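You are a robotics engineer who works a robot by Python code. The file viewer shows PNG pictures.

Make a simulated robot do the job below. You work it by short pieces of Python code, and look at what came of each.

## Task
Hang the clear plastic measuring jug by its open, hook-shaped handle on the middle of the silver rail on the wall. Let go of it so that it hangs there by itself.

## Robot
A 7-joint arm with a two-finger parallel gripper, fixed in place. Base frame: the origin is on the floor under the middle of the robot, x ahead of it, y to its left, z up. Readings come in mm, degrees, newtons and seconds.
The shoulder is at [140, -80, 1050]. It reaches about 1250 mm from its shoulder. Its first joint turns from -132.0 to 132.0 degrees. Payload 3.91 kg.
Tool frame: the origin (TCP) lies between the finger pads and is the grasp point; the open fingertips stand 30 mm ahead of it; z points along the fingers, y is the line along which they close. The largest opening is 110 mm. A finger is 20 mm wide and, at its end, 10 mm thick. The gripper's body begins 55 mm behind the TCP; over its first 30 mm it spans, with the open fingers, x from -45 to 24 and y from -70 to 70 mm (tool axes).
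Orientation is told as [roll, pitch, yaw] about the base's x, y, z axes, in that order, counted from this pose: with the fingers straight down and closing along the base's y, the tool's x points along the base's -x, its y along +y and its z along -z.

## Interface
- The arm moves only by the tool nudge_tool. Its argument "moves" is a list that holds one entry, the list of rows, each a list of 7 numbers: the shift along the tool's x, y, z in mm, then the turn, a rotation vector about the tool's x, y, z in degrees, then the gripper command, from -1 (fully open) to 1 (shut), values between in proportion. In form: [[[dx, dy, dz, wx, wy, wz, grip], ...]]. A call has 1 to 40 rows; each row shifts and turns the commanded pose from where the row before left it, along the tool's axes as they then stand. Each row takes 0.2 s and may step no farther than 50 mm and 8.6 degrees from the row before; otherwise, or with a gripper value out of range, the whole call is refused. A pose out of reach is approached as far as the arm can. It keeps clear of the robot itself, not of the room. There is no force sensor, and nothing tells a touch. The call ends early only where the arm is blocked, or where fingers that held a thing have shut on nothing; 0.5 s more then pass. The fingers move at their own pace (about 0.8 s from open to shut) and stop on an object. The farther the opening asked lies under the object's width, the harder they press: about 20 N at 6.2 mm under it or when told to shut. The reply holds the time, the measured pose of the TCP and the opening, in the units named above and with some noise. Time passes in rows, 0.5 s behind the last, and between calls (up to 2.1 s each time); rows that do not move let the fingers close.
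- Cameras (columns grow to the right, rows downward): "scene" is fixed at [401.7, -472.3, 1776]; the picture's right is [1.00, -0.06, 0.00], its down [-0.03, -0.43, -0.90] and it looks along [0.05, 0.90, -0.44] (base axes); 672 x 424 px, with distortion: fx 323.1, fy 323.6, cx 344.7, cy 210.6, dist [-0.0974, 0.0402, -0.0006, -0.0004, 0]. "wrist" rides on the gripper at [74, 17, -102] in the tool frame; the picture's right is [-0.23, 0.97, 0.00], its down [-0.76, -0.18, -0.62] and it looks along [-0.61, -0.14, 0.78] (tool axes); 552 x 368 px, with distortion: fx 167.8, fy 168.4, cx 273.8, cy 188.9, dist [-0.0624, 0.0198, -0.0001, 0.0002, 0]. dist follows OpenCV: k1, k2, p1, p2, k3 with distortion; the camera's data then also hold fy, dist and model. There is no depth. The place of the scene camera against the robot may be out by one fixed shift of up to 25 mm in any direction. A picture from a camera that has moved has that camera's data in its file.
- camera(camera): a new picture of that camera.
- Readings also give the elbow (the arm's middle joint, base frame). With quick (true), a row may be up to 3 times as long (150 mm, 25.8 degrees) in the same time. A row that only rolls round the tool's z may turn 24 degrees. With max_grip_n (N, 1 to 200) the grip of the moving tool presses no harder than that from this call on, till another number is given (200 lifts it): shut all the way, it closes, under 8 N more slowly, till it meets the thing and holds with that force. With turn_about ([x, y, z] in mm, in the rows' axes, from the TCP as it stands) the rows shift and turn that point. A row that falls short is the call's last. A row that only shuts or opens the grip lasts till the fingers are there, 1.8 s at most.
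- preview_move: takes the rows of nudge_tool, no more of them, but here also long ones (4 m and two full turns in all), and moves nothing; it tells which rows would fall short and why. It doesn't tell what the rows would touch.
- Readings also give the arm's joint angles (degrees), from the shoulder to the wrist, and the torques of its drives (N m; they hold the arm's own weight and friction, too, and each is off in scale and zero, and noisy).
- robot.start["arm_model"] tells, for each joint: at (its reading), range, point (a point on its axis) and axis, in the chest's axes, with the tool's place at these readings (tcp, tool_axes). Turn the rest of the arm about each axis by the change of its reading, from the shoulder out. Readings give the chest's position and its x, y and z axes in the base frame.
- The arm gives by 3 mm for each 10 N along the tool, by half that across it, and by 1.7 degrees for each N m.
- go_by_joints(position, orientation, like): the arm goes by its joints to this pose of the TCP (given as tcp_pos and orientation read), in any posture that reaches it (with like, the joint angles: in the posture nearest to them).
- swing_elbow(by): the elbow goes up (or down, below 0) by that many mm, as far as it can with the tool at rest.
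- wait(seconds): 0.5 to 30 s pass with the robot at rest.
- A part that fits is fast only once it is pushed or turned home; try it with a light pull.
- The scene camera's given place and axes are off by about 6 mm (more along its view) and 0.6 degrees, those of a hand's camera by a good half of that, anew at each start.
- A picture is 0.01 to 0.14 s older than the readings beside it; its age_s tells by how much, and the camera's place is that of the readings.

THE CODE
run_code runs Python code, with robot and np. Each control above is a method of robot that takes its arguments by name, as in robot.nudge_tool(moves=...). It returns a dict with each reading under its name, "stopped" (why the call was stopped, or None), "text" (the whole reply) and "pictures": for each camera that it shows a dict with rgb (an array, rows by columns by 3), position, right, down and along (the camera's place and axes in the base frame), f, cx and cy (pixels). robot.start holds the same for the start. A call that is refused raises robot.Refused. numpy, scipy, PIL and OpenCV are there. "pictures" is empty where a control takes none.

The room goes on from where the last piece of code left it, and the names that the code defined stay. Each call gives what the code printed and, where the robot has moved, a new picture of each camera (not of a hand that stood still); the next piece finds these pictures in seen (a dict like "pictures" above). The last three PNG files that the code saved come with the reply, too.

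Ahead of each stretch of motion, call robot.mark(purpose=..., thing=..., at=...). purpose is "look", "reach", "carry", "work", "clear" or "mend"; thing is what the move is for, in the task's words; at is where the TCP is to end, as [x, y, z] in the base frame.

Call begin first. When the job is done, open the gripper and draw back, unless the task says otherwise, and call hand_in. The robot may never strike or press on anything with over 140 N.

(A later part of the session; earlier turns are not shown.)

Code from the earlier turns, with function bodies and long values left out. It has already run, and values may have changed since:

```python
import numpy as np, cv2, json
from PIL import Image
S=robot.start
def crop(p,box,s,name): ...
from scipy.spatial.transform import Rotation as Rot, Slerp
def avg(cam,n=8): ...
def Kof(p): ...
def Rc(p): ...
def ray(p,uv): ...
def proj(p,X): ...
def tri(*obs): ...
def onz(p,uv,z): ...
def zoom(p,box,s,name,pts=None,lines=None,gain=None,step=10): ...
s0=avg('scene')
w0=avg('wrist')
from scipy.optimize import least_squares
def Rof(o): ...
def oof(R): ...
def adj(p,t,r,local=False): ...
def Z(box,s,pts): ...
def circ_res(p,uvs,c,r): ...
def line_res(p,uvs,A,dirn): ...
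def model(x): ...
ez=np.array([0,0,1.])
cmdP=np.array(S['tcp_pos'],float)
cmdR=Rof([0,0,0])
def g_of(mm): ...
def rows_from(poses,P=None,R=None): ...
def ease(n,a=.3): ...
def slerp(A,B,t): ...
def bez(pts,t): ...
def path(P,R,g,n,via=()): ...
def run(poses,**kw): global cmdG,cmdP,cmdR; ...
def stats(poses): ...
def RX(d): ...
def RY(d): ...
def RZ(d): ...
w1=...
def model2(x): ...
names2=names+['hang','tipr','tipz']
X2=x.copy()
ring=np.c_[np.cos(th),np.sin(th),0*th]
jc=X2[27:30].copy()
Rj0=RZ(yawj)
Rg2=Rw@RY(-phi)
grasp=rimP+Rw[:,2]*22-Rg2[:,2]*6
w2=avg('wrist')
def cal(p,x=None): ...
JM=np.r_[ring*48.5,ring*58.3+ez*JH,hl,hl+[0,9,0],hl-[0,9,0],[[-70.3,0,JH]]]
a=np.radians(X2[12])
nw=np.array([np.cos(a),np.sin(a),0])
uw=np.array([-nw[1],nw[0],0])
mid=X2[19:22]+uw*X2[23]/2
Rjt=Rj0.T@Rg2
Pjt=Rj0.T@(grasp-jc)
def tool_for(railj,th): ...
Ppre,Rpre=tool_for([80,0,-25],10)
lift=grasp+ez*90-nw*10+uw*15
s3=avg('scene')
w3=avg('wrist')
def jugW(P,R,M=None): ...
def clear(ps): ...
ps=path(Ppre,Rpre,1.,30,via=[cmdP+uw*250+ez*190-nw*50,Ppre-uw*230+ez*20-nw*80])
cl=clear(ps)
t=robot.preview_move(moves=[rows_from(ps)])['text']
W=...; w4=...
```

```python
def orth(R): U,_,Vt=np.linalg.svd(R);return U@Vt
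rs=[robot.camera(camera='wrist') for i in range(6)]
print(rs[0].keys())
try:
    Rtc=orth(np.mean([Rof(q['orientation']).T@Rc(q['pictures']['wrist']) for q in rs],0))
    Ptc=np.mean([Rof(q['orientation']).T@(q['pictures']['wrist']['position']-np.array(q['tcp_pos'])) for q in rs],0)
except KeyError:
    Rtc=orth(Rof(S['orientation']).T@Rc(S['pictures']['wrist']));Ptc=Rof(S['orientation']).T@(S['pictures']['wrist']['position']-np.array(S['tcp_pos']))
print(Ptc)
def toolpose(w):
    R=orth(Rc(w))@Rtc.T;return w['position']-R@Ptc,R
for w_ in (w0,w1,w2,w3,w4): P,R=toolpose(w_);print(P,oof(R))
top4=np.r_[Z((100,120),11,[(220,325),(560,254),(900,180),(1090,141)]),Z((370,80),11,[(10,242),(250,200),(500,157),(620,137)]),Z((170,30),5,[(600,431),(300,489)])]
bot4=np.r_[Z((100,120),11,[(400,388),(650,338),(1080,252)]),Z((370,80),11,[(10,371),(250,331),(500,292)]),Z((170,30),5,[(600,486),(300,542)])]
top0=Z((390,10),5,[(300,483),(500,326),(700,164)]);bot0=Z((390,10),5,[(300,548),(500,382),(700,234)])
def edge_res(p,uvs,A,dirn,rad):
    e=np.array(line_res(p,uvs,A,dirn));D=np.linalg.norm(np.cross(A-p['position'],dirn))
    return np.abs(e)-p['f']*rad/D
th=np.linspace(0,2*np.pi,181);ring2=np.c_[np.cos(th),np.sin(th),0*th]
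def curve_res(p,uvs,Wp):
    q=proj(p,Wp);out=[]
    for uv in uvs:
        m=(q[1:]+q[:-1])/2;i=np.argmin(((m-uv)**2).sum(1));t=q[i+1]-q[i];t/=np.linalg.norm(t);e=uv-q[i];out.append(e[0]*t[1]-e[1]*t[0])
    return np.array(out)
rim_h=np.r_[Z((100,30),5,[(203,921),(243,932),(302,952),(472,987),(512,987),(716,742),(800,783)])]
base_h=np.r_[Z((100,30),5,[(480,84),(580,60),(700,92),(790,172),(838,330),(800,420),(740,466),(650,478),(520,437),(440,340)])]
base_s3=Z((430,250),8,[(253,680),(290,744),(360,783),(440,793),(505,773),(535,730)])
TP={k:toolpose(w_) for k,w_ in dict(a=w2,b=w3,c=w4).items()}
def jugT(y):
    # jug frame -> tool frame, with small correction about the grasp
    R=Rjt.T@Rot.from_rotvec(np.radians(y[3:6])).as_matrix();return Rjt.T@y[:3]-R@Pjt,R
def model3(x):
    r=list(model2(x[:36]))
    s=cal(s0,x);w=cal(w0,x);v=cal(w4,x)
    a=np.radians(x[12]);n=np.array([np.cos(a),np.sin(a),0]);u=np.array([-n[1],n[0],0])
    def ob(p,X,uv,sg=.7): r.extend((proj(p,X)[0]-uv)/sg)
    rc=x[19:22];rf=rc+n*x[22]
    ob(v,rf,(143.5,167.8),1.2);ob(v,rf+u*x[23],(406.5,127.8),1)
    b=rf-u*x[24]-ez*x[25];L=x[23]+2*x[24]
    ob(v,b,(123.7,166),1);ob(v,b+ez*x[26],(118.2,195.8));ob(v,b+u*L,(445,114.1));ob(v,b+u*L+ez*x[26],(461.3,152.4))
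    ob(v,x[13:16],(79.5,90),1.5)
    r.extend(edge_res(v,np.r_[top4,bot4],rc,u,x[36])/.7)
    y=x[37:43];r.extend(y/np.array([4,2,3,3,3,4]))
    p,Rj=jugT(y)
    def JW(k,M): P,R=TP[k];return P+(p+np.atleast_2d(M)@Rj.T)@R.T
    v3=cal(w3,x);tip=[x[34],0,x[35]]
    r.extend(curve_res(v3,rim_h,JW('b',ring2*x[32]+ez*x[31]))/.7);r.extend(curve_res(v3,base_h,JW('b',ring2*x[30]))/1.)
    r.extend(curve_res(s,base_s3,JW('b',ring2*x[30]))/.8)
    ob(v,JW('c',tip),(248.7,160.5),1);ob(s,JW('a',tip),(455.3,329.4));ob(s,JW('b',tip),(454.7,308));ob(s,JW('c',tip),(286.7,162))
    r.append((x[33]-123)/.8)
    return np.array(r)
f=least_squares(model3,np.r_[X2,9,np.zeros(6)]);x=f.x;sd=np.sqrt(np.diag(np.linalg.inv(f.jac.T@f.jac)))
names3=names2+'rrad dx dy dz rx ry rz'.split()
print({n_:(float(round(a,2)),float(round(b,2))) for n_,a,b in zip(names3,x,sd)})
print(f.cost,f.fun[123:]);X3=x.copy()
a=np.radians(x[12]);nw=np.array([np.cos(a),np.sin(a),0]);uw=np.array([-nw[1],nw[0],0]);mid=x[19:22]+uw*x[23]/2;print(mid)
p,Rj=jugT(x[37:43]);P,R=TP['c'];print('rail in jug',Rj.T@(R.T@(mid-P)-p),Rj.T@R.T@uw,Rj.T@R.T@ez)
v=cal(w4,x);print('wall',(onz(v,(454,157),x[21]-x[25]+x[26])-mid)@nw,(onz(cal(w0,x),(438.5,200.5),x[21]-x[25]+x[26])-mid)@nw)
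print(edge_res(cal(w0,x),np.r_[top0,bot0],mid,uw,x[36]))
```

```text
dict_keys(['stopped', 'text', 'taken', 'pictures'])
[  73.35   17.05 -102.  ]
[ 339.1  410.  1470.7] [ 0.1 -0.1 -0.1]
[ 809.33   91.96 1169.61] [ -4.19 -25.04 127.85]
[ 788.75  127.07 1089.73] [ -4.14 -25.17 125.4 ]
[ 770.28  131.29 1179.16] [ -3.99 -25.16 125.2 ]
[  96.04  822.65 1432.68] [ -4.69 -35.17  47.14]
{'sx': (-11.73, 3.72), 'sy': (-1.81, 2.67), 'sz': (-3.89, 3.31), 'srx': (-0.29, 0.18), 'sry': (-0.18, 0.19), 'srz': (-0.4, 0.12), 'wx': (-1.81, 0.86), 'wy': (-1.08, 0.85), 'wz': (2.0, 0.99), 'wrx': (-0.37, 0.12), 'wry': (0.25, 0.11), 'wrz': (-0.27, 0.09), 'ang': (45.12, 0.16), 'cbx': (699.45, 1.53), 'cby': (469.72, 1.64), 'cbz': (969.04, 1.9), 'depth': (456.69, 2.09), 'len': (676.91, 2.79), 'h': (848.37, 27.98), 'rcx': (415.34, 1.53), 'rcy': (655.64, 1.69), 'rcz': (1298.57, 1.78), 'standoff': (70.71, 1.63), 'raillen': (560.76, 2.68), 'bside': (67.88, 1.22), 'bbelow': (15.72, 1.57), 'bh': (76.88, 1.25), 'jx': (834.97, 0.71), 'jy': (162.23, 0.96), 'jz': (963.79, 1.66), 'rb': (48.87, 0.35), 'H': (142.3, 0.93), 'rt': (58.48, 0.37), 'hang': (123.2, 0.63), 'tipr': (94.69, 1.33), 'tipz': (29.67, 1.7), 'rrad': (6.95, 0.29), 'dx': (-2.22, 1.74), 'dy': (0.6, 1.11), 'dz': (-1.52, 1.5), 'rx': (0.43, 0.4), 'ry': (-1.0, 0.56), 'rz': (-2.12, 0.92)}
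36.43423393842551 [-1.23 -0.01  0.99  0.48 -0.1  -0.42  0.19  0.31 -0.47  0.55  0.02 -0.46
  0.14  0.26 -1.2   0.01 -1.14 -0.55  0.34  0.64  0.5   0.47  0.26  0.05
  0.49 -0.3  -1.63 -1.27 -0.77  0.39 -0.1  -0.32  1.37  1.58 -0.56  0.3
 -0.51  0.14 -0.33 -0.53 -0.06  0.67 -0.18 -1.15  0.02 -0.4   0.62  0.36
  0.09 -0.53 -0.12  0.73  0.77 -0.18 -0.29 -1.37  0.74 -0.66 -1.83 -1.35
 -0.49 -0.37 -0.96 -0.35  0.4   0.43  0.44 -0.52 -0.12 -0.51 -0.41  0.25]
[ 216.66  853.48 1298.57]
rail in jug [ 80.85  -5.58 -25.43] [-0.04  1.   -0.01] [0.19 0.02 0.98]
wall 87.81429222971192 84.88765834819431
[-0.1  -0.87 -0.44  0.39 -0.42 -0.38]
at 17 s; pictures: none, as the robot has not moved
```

```python
pj,Rjj=jugT(X3[37:43])
def tool_for(railj,th):
    Rj=RZ(X3[12])@RY(-th);o=mid-Rj@np.array(railj,float)
    R=Rj@Rjj.T;return o-R@pj,R
def jugW(P,R,M=None):
    M=JM if M is None else M
    return P+(pj+M@Rjj.T)@R.T
arc=np.radians(np.linspace(0,90,7))
hl=np.r_[[[58,0,132.7],[66,0,132.7]],np.c_[74.7+20*np.sin(arc),0*arc,112.7+20*np.cos(arc)],[[94.7,0,z] for z in np.linspace(105,29.7,16)]]
JM=np.r_[ring*48.9,ring*58.5+ez*142.3,hl,[[-70.3,0,142.3]]]
body=np.array([[49.5+10.5*t,0,142.3*t] for t in np.linspace(0,1,50)])
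Rj=cmdR@Rjj;r0=Rjj.T@(cmdR.T@(mid-cmdP)-pj);print(r0)
Pend,Rend=tool_for([79,0,115],52)
ps=[]
for t in ease(20,.25):
    rj=bez([r0,[66,0,0],[72,0,95],[79,0,115]],t);R=slerp(cmdR,Rend,t**1.6)
    P=mid-R@(pj+Rjj@rj);ps.append((P,R,1.))
    W=jugW(P,R,np.r_[hl,body])-mid;n=W@nw;z=W[:,2];d=np.hypot(n,z)
    db=np.hypot(np.maximum(70.7-n,0),np.maximum(np.maximum(-15.7-z,z-61),0))
    print(rj.round(0),'handle',(d[:len(hl)].min()-11.5).round(1),'body',(d[len(hl):].min()-7).round(1),'wall',(86-n.max()-4.5).round(1),'board',(db.min()-4.5).round(1))
stats(ps)
t=robot.preview_move(moves=[rows_from(ps)])['text'];print(t)
if 'every row' in t:
    robot.mark(purpose='carry',thing='clear plastic measuring jug',at=[float(v) for v in Pend])
    r=run(ps)
    s5=avg('scene',12);w5=avg('wrist',12)
    P,R=toolpose(w5);print('rail in jug',Rjj.T@(R.T@(mid-P)-pj))
    W=jugW(P,R);railpts=np.array([mid+uw*q for q in np.linspace(-X3[23]/2,X3[23]/2,21)])
    zoom(w5,(0,0,552,280),3,'a.png',pts=proj(cal(w5,X3),np.r_[railpts,W]),step=20)
    zoom(s5,(220,135,330,220),11,'b.png',gain=(40,190))
    zoom(s5,(220,135,330,220),11,'c.png',pts=proj(cal(s5,X3),W),gain=(40,190))
```

```text
[ 79.64  -4.57 -24.55]
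[ 79.  -4. -24.] handle 44.3 body 31.0 wall 76.4 board 61.1
[ 78.  -4. -22.] handle 42.4 body 28.7 wall 75.1 board 59.8
[ 77.  -4. -17.] handle 38.9 body 25.2 wall 73.3 board 58.0
[ 75.  -3. -11.] handle 33.8 body 20.9 wall 71.3 board 56.0
[74. -2. -3.] handle 27.6 body 17.4 wall 69.1 board 53.8
[73. -2.  6.] handle 21.1 body 15.7 wall 66.7 board 51.4
[72. -1. 15.] handle 15.4 body 14.2 wall 64.1 board 48.8
[72. -1. 26.] handle 12.0 body 13.1 wall 61.1 board 45.8
[71. -1. 36.] handle 11.8 body 12.2 wall 57.5 board 42.2
[72. -1. 47.] handle 11.7 body 11.6 wall 53.3 board 38.0
[72. -0. 58.] handle 11.4 body 11.1 wall 48.5 board 33.2
[72. -0. 68.] handle 10.8 body 10.9 wall 43.0 board 28.3
[73. -0. 78.] handle 10.0 body 11.0 wall 37.1 board 24.8
[74. -0. 87.] handle 9.2 body 11.2 wall 30.7 board 22.5
[75. -0. 96.] handle 8.1 body 11.6 wall 24.0 board 20.1
[ 76.  -0. 103.] handle 7.0 body 12.1 wall 17.5 board 17.6
[ 77.  -0. 109.] handle 6.3 body 12.8 wall 11.9 board 15.1
[ 78.  -0. 112.] handle 5.0 body 13.4 wall 7.8 board 13.0
[ 79.  -0. 114.] handle 4.1 body 13.8 wall 5.4 board 11.5
[ 79.   0. 115.] handle 3.6 body 14.0 wall 4.6 board 11.0
20 max step 14.654058402622715 3.552688836412793
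every row is in reach
clock: 21.0
tcp_pos: [135.9, 850.6, 1243.3]
orientation: [-17.8, -75.1, 60.5]
finger_gap: 6.6
joint angles: [-101.2, 34.6, -0.6, 81.1, -89.6, 55.8, 107.0]
joint torques: [0.94, -49.43, -1.6, -15.42, -1.06, 0.54, -0.12]
elbow: [73.9, 257.3, 1467.7]
joints allow a turn about the tool's z of: [60.0, -280.0]
chest position: [141.2, 0.2, 1051.0]
chest axes: [[1.0, -0.0002, 0.0], [0.0002, 1.0, -0.0001], [0.0, 0.0001, 1.0]]
cmd [ 135.83  852.43 1243.11] [-17.99 -75.48  60.44] stopped None
rail in jug [ 78.53  -0.89 114.04]
at 21 s; pictures: scene, wrist, a.png, b.png, c.png
```

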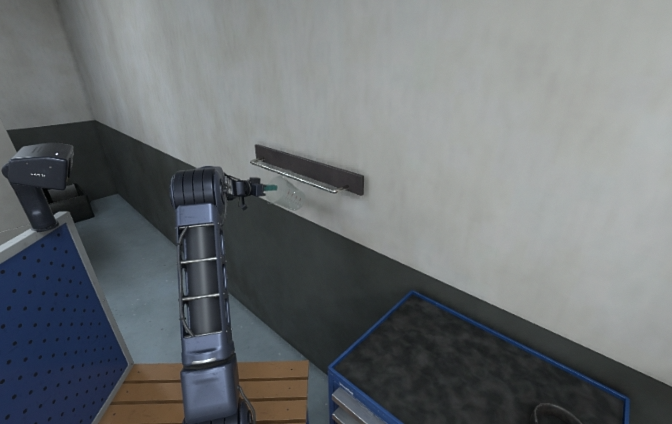

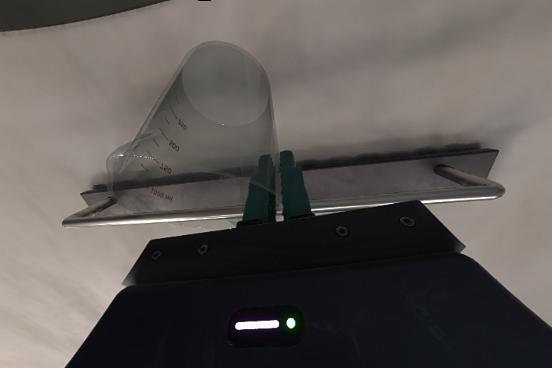

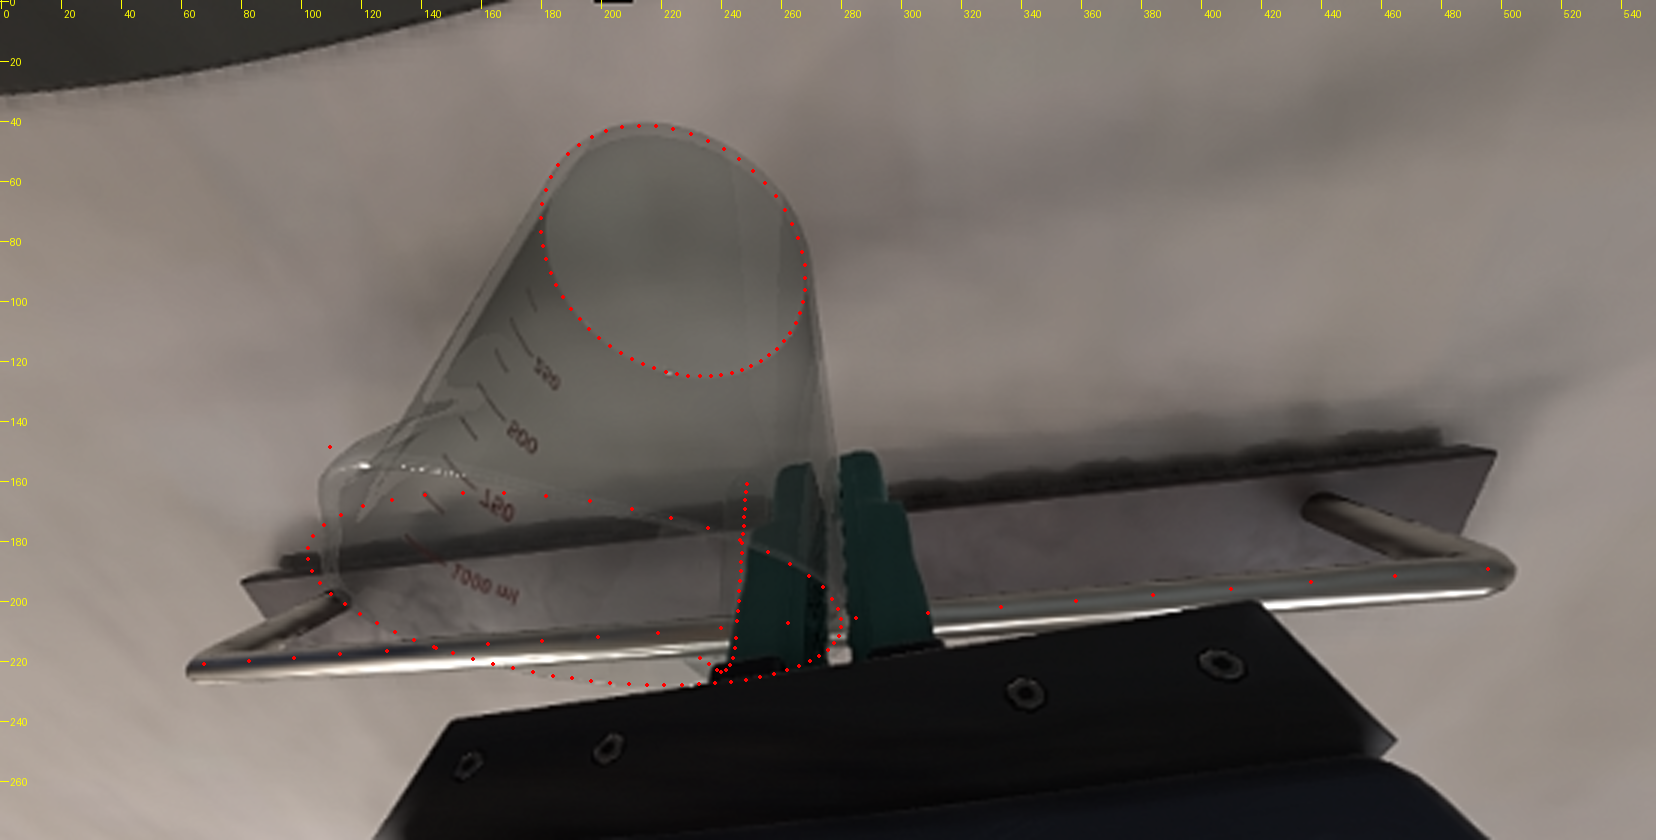

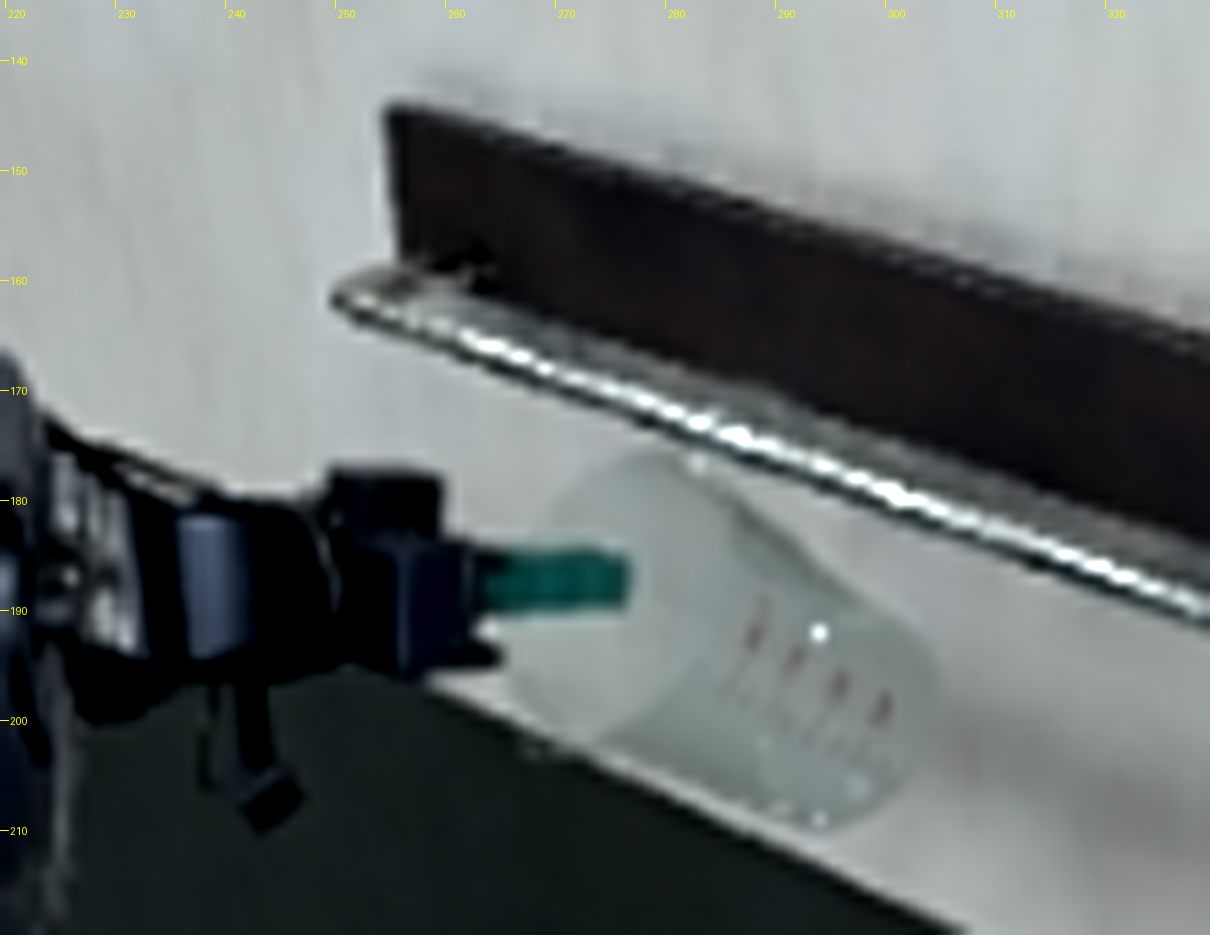

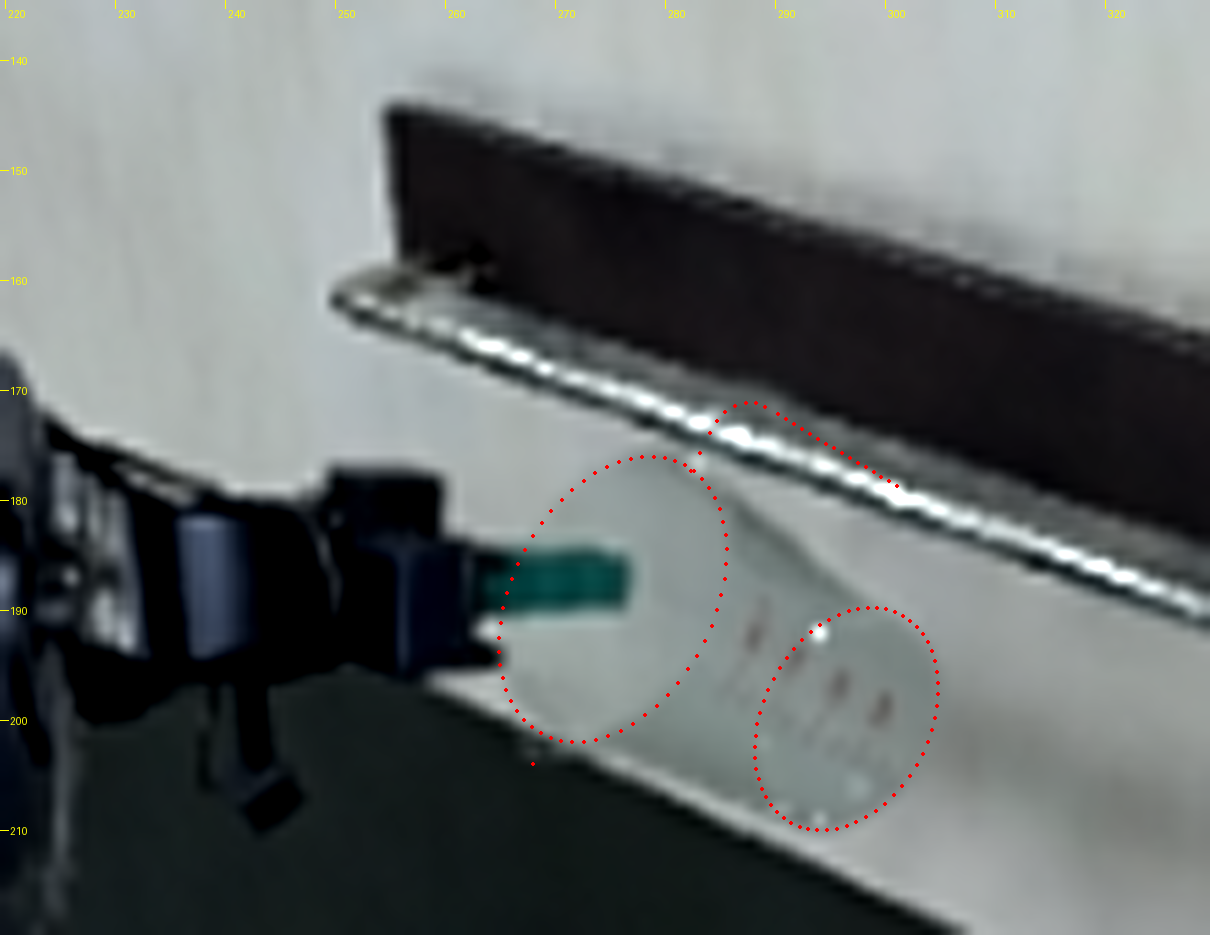

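```python
zoom(w5,(200,145,290,235),11,'a.png',gain=(40,150))
zoom(w2,(200,145,290,235),11,'b.png',gain=(40,150))
d=dict(s5);d['rgbf']=128+(s5['rgbf']*s0['rgbf'][100:140,350:400].mean()/s5['rgbf'][100:140,350:400].mean()-s0['rgbf'])*3
zoom(d,(255,155,320,215),14,'c.png')
```

```text
at 21 s; pictures: a.png, b.png, c.png
```

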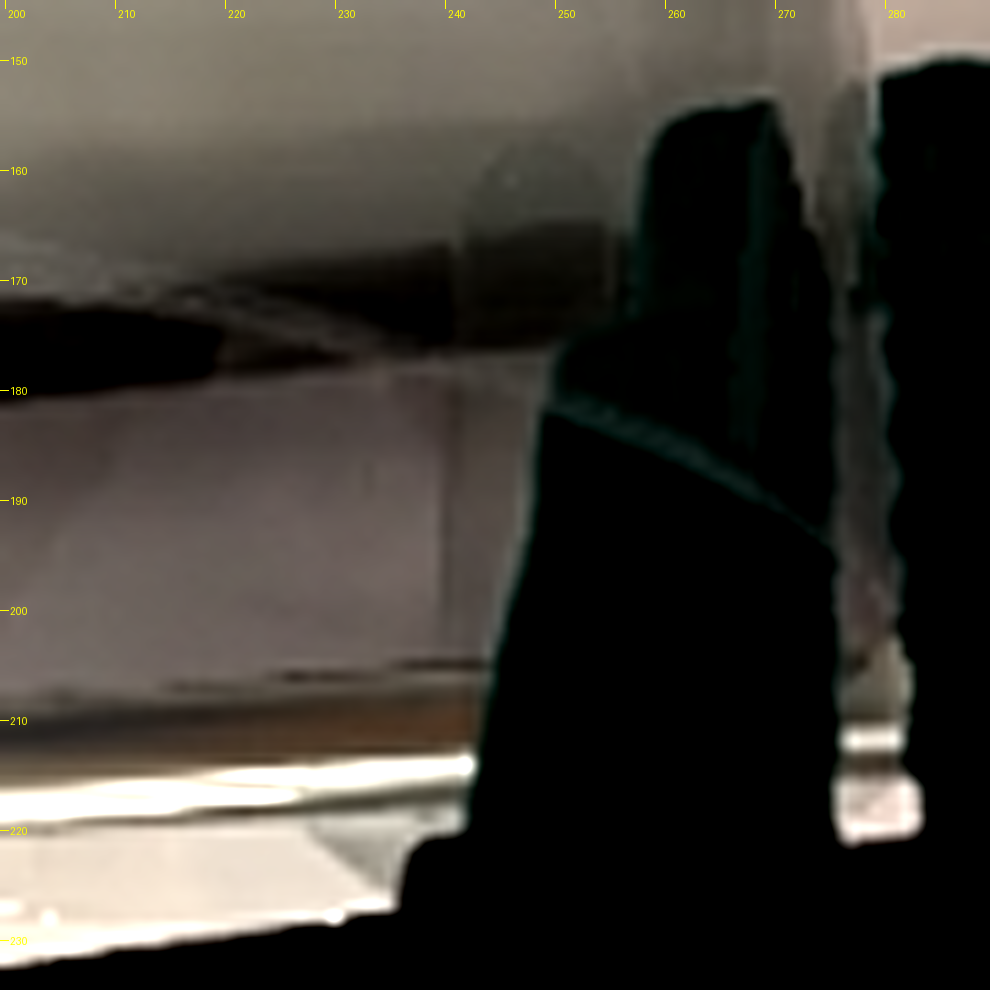

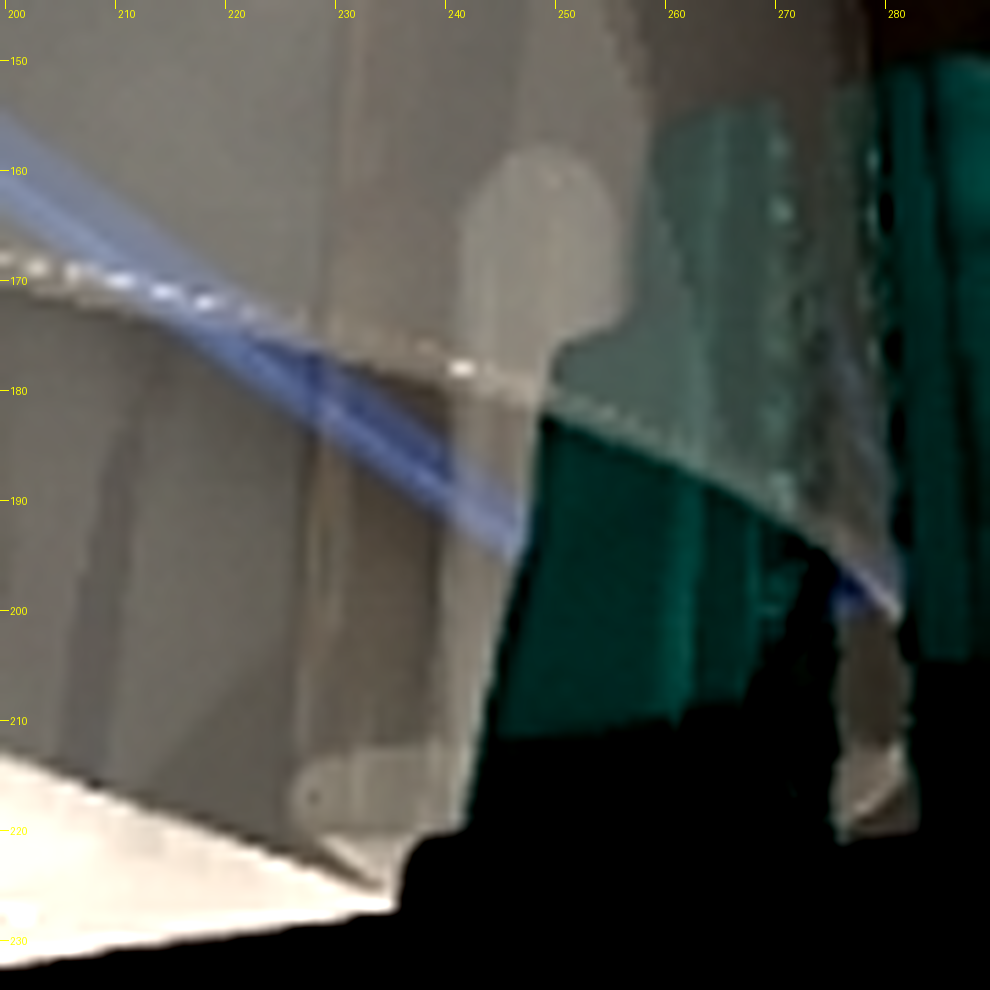

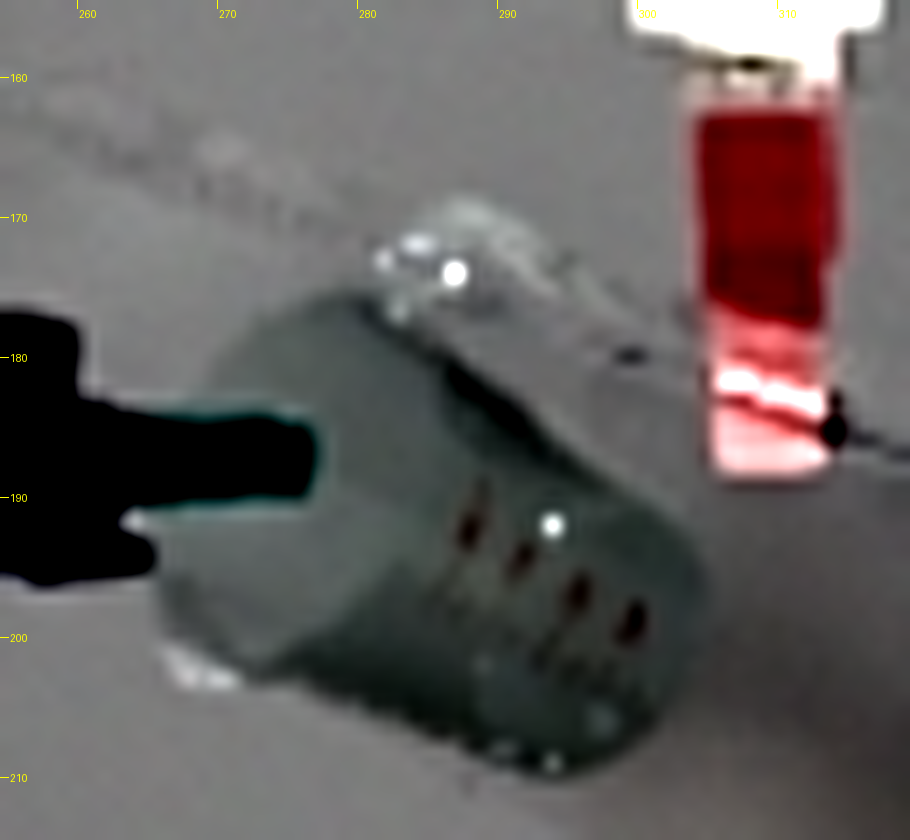

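```python
Pseat=cmdP-ez*3.5
ps=path(Pseat,cmdR,1.,2)+[(Pseat,cmdR,1.)]
robot.mark(purpose='carry',thing='clear plastic measuring jug',at=[float(v) for v in Pseat])
r=run(ps)
robot.mark(purpose='clear',thing='clear plastic measuring jug',at=[float(v) for v in Pseat])
r=run([(Pseat,cmdR,g_of(44))])
s6=avg('scene',6);w6=avg('wrist',6)
P,R=toolpose(w6);W=jugW(P,R)
zoom(w6,(40,20,400,260),4,'a.png',pts=proj(cal(w6,X3),W),step=20,gain=(10,190))
zoom(s6,(220,135,330,220),9,'b.png',pts=proj(cal(s6,X3),W),gain=(40,190))
```

```text
clock: 21.8
tcp_pos: [136.0, 852.3, 1240.5]
orientation: [-19.1, -75.7, 61.3]
finger_gap: 6.6
joint angles: [-101.5, 34.9, -0.9, 81.2, -90.1, 56.4, 107.7]
joint torques: [1.03, -46.47, -1.13, -14.46, -0.84, 0.1, -0.08]
elbow: [68.8, 260.0, 1472.2]
joints allow a turn about the tool's z of: [60.0, -280.0]
chest position: [141.2, 0.1, 1051.0]
chest axes: [[1.0, -0.0002, 0.0], [0.0002, 1.0, 0.0001], [0.0, -0.0001, 1.0]]
cmd [ 135.83  852.43 1239.61] [-17.99 -75.48  60.44] stopped None
clock: 22.8
tcp_pos: [135.9, 851.4, 1240.0]
orientation: [-17.3, -75.6, 60.1]
finger_gap: 43.6
joint angles: [-101.3, 34.7, -0.8, 81.4, -90.2, 55.7, 108.0]
joint torques: [0.82, -48.57, -0.98, -14.98, -0.7, 0.34, -0.11]
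elbow: [72.6, 258.1, 1472.5]
joints allow a turn about the tool's z of: [60.0, -280.0]
chest position: [141.2, 0.2, 1051.0]
chest axes: [[1.0, -0.0002, 0.0], [0.0002, 1.0, 0.0], [0.0, 0.0, 1.0]]
cmd [ 135.83  852.43 1239.61] [-17.99 -75.48  60.44] stopped None
at 23 s; pictures: scene, wrist, a.png, b.png
```

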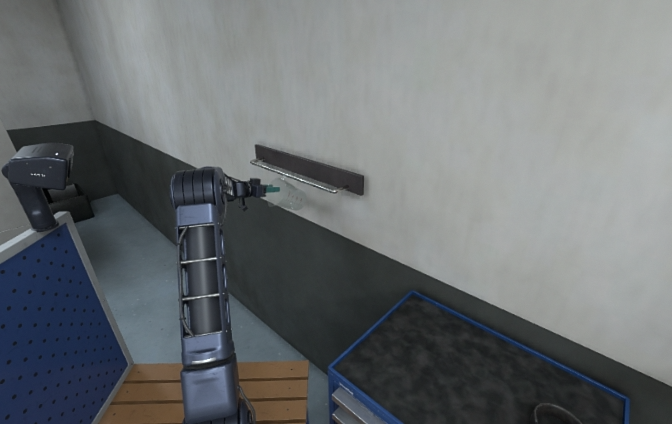

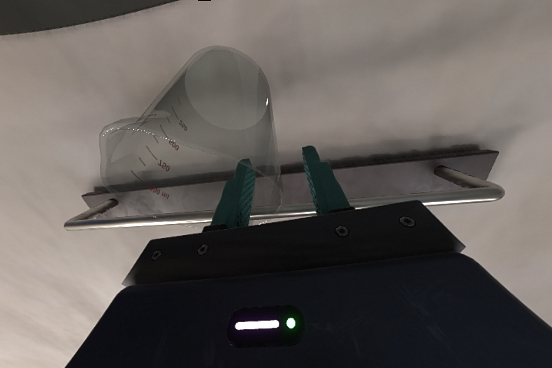

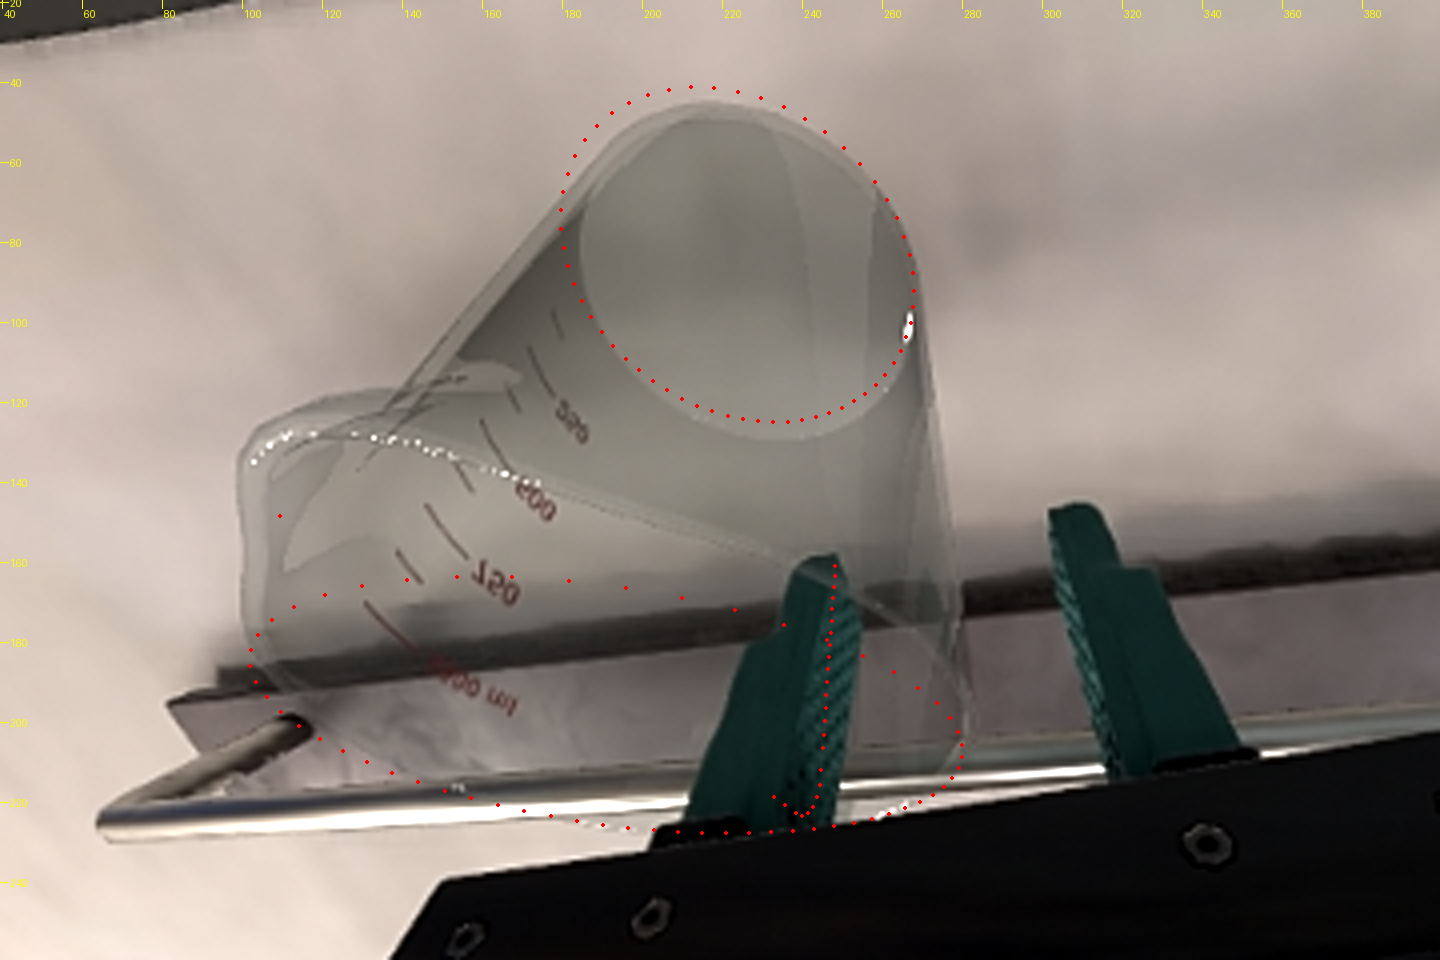

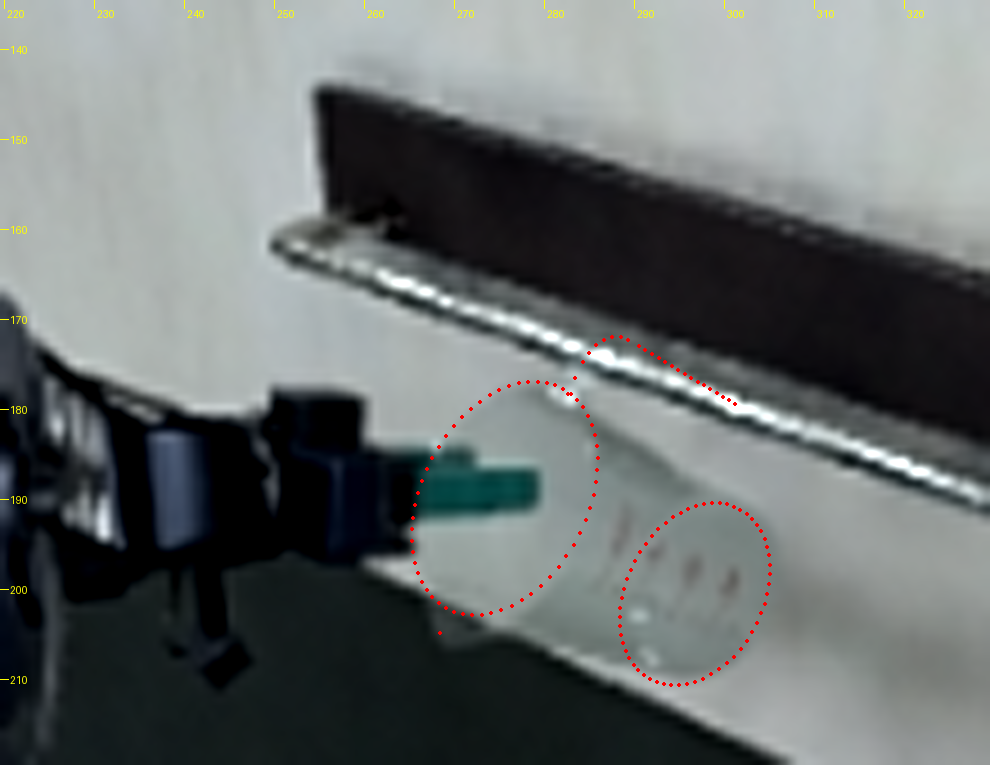

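```python
back=-(cmdR[:,2])+ez*.15;back/=np.linalg.norm(back)
Pout=cmdP+back*160
ps=[(cmdP+back*160*t,cmdR,g_of(44+66*np.clip((160*t-65)/80,0,1))) for t in ease(11)];stats(ps)
t=robot.preview_move(moves=[rows_from(ps)])['text'];print(t)
if 'every row' in t:
    robot.mark(purpose='clear',thing='clear plastic measuring jug',at=[float(v) for v in Pout])
    r=run(ps)
    w7a=avg('wrist',4)
    robot.wait(seconds=1.5)
    s7=avg('scene',8);w7=avg('wrist',8)
    zoom(w7,(130,90,430,250),5,'a.png',pts=proj(cal(w7,X3),[mid]),step=20,gain=(10,190))
    zoom(w7a,(130,90,430,250),5,'c.png',pts=proj(cal(w7a,X3),[mid]),step=20,gain=(10,190))
    zoom(s7,(200,130,375,225),7,'b.png',gain=(40,190))
```

```text
11 max step 18.522859374320618 0.0
every row is in reach
clock: 25.4
tcp_pos: [24.5, 752.7, 1299.2]
orientation: [-17.3, -75.6, 59.9]
finger_gap: 108.6
joint angles: [-108.6, 25.8, 2.7, 89.1, -86.7, 66.0, 107.0]
joint torques: [0.36, -41.53, -0.35, -14.87, -0.79, 0.47, -0.07]
elbow: [51.7, 181.3, 1515.5]
joints allow a turn about the tool's z of: [60.0, -270.0]
chest position: [141.2, 0.2, 1051.0]
chest axes: [[1.0, -0.0002, 0.0], [0.0002, 1.0, 0.0], [0.0, 0.0, 1.0]]
cmd [  25.26  753.23 1299.05] [-17.99 -75.48  60.44] stopped None
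at 27 s; pictures: scene, wrist, a.png, c.png, b.png
```

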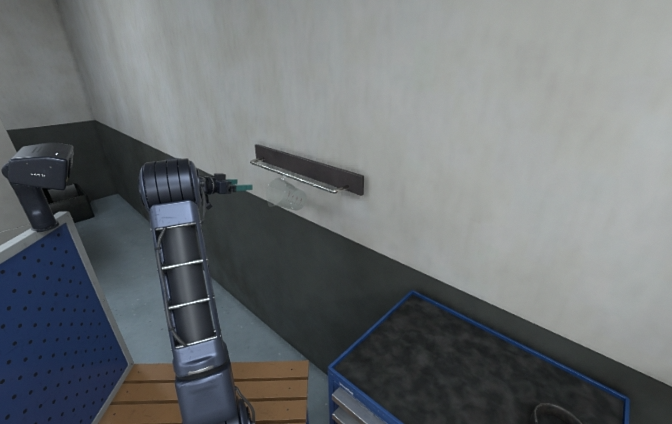

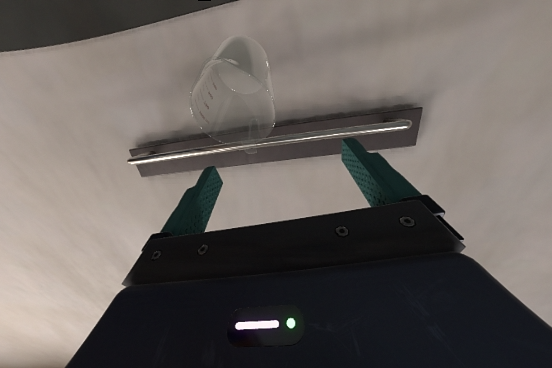

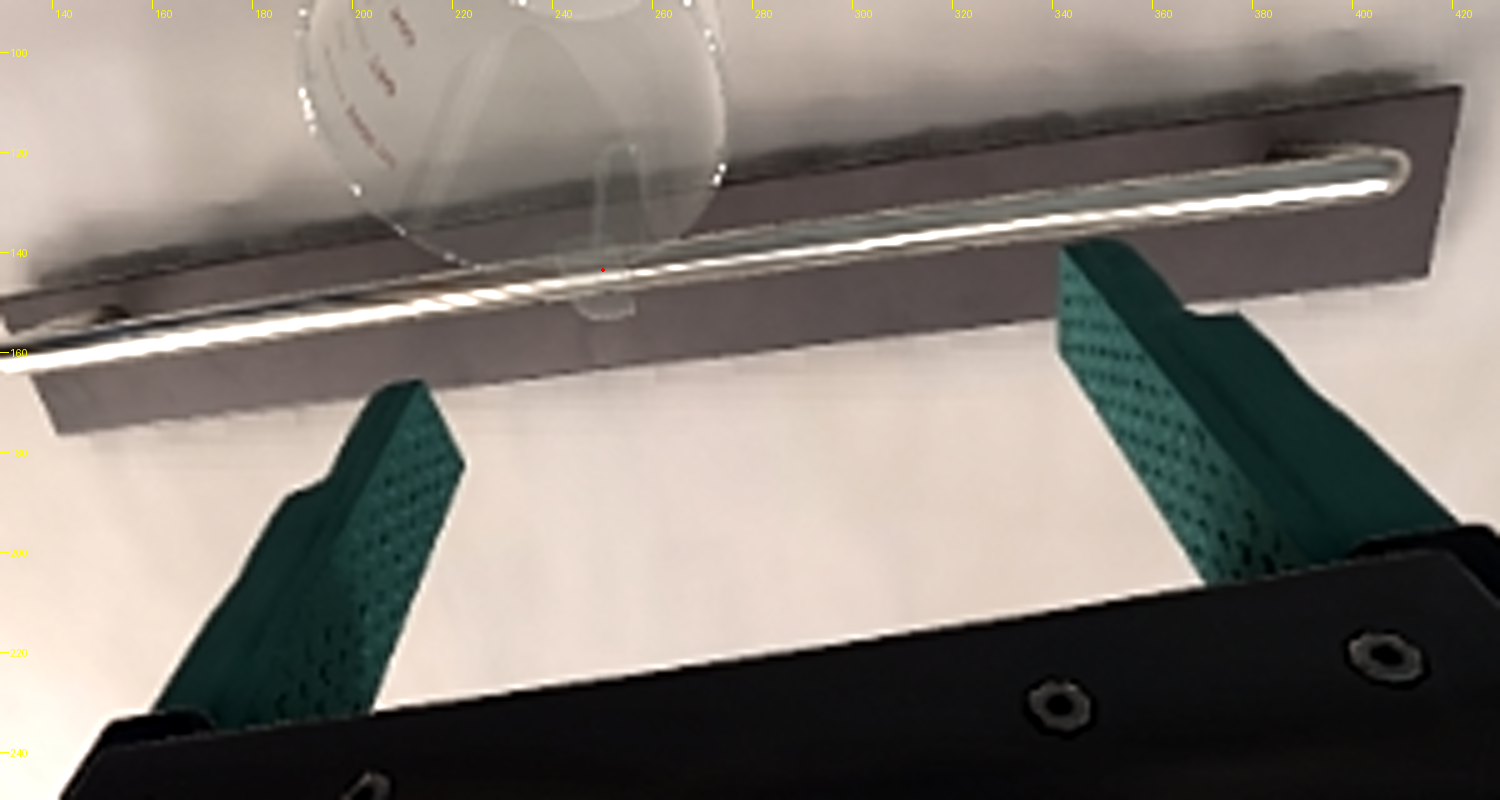

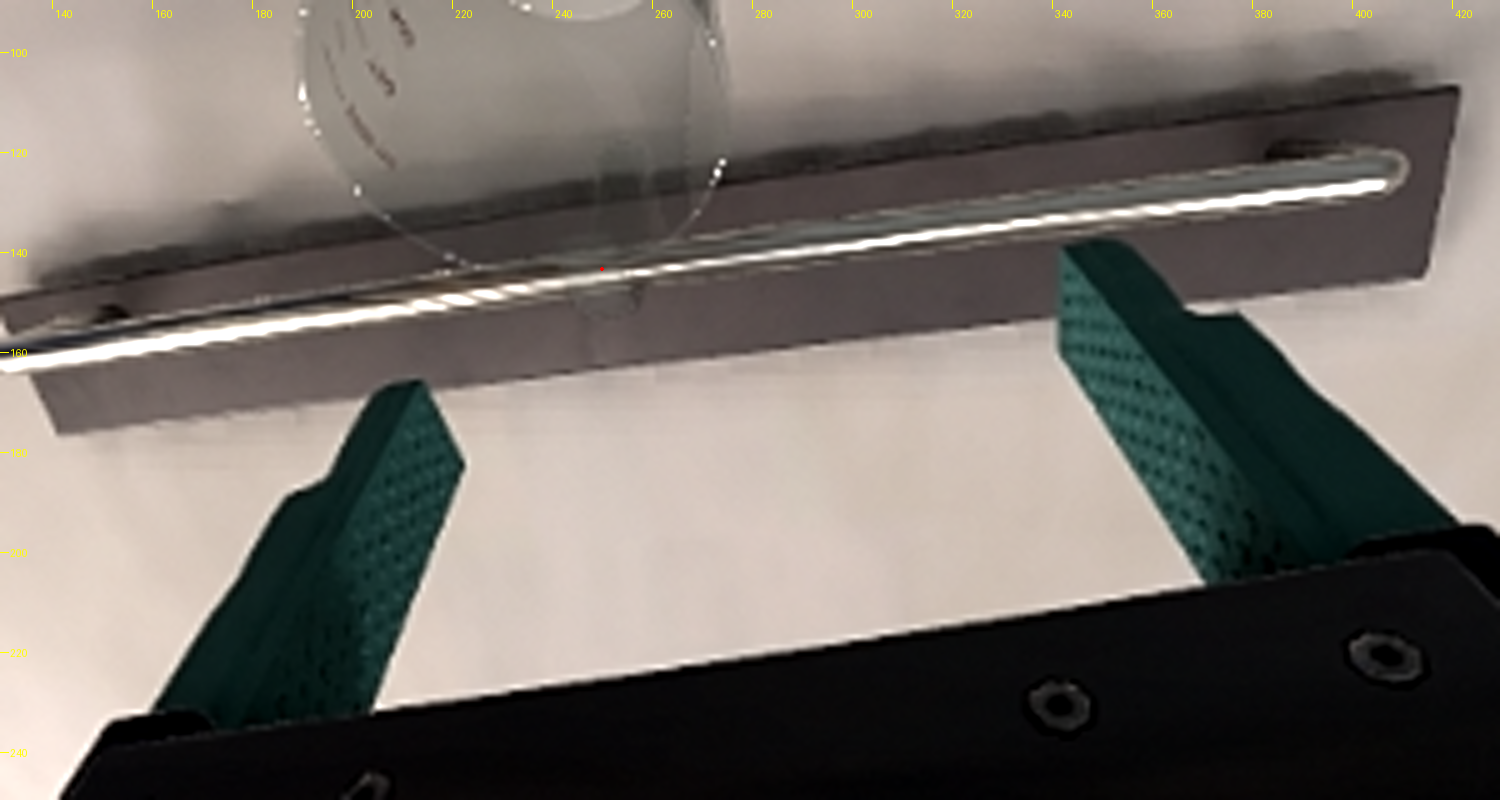

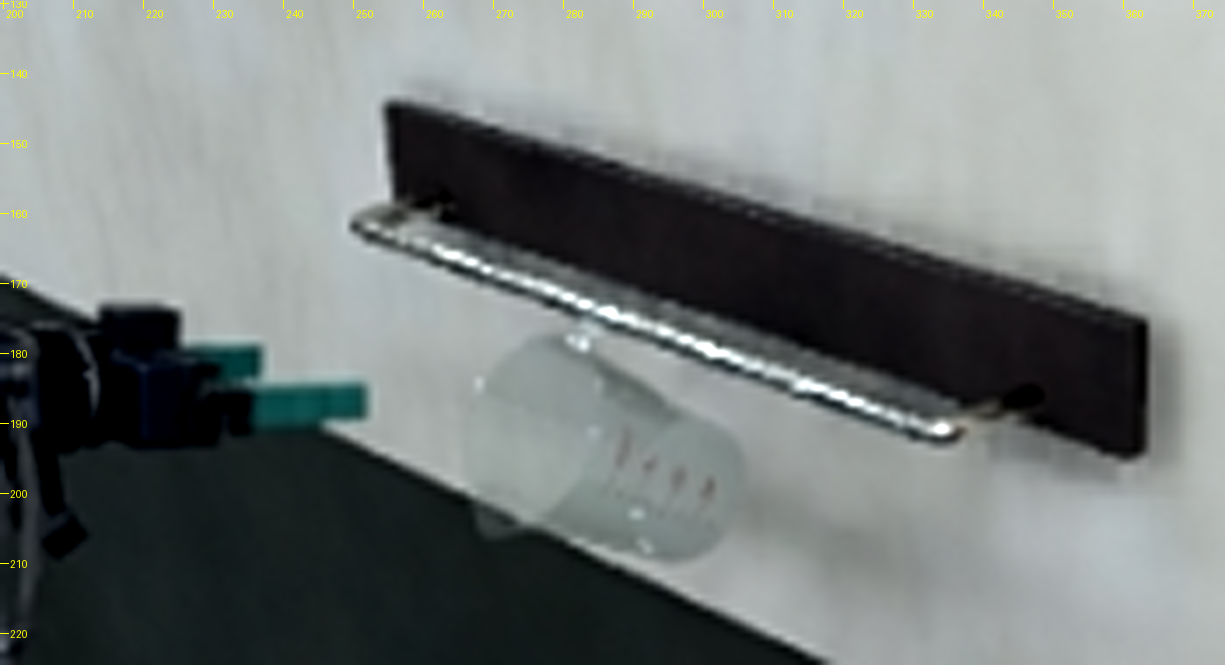

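```python
ims=[w7a,w7]
for dt in (2.0,0.5):
    robot.wait(seconds=dt);ims.append(avg('wrist',4))
out=[]
for i,p in enumerate(ims):
    zoom(p,(180,28,285,160),4,'t.png',gain=(40,170),step=20,pts=[(240,37),(273,100),(250,153),(190,100)]);out.append(np.array(Image.open('t.png')))
import os;os.remove('t.png')
Image.fromarray(np.hstack(out)).save('a.png')
```

```text
at 29 s; pictures: scene, wrist, a.png
```

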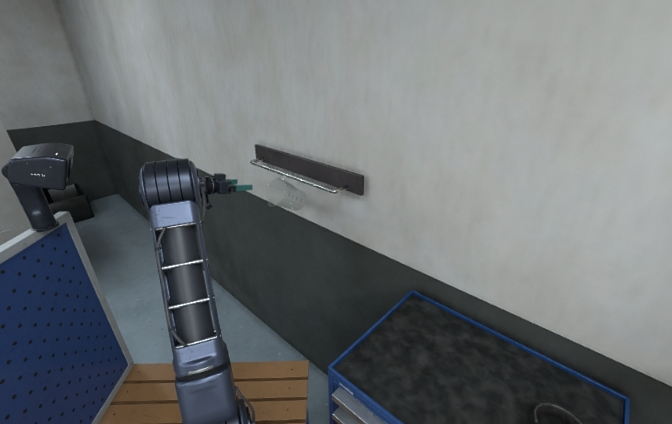

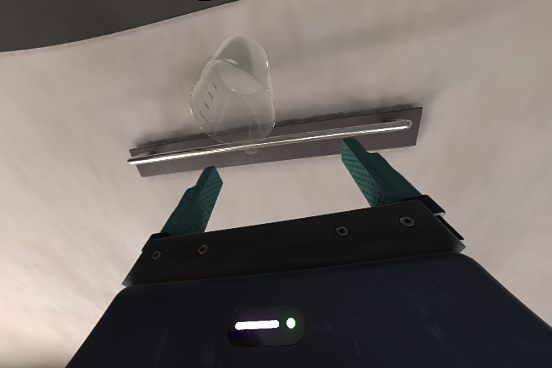

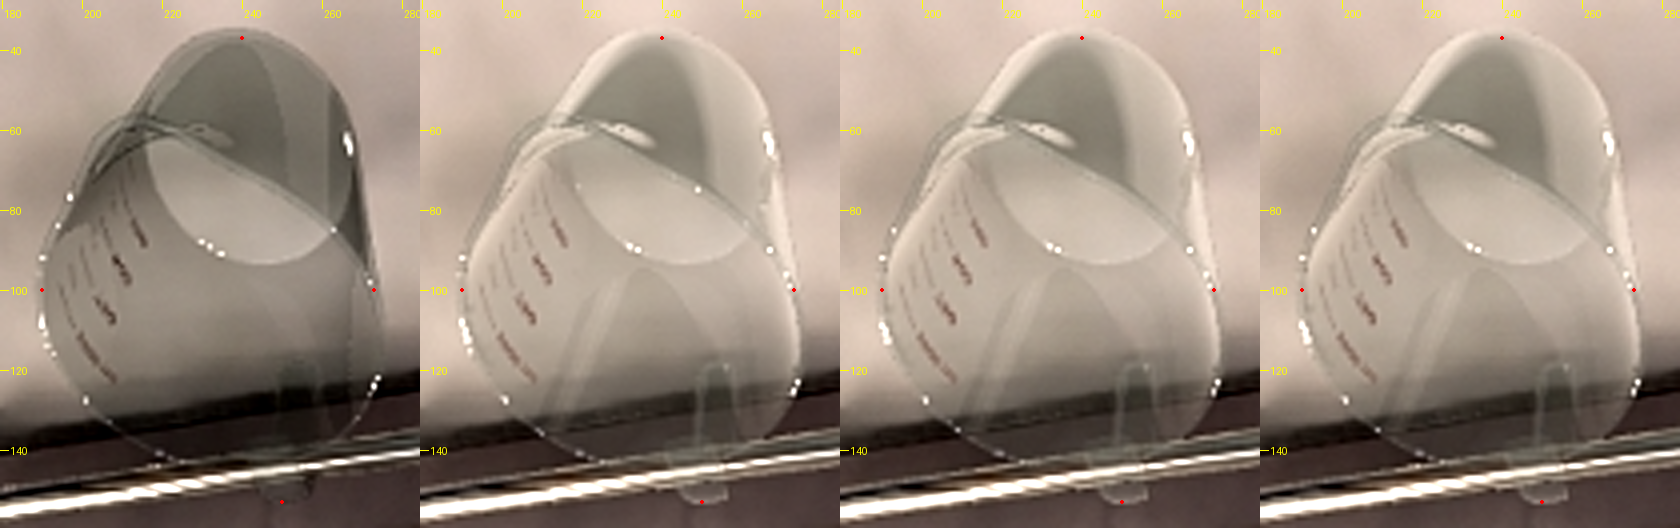

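Request:
hand_in()

```text
Handed in.
```

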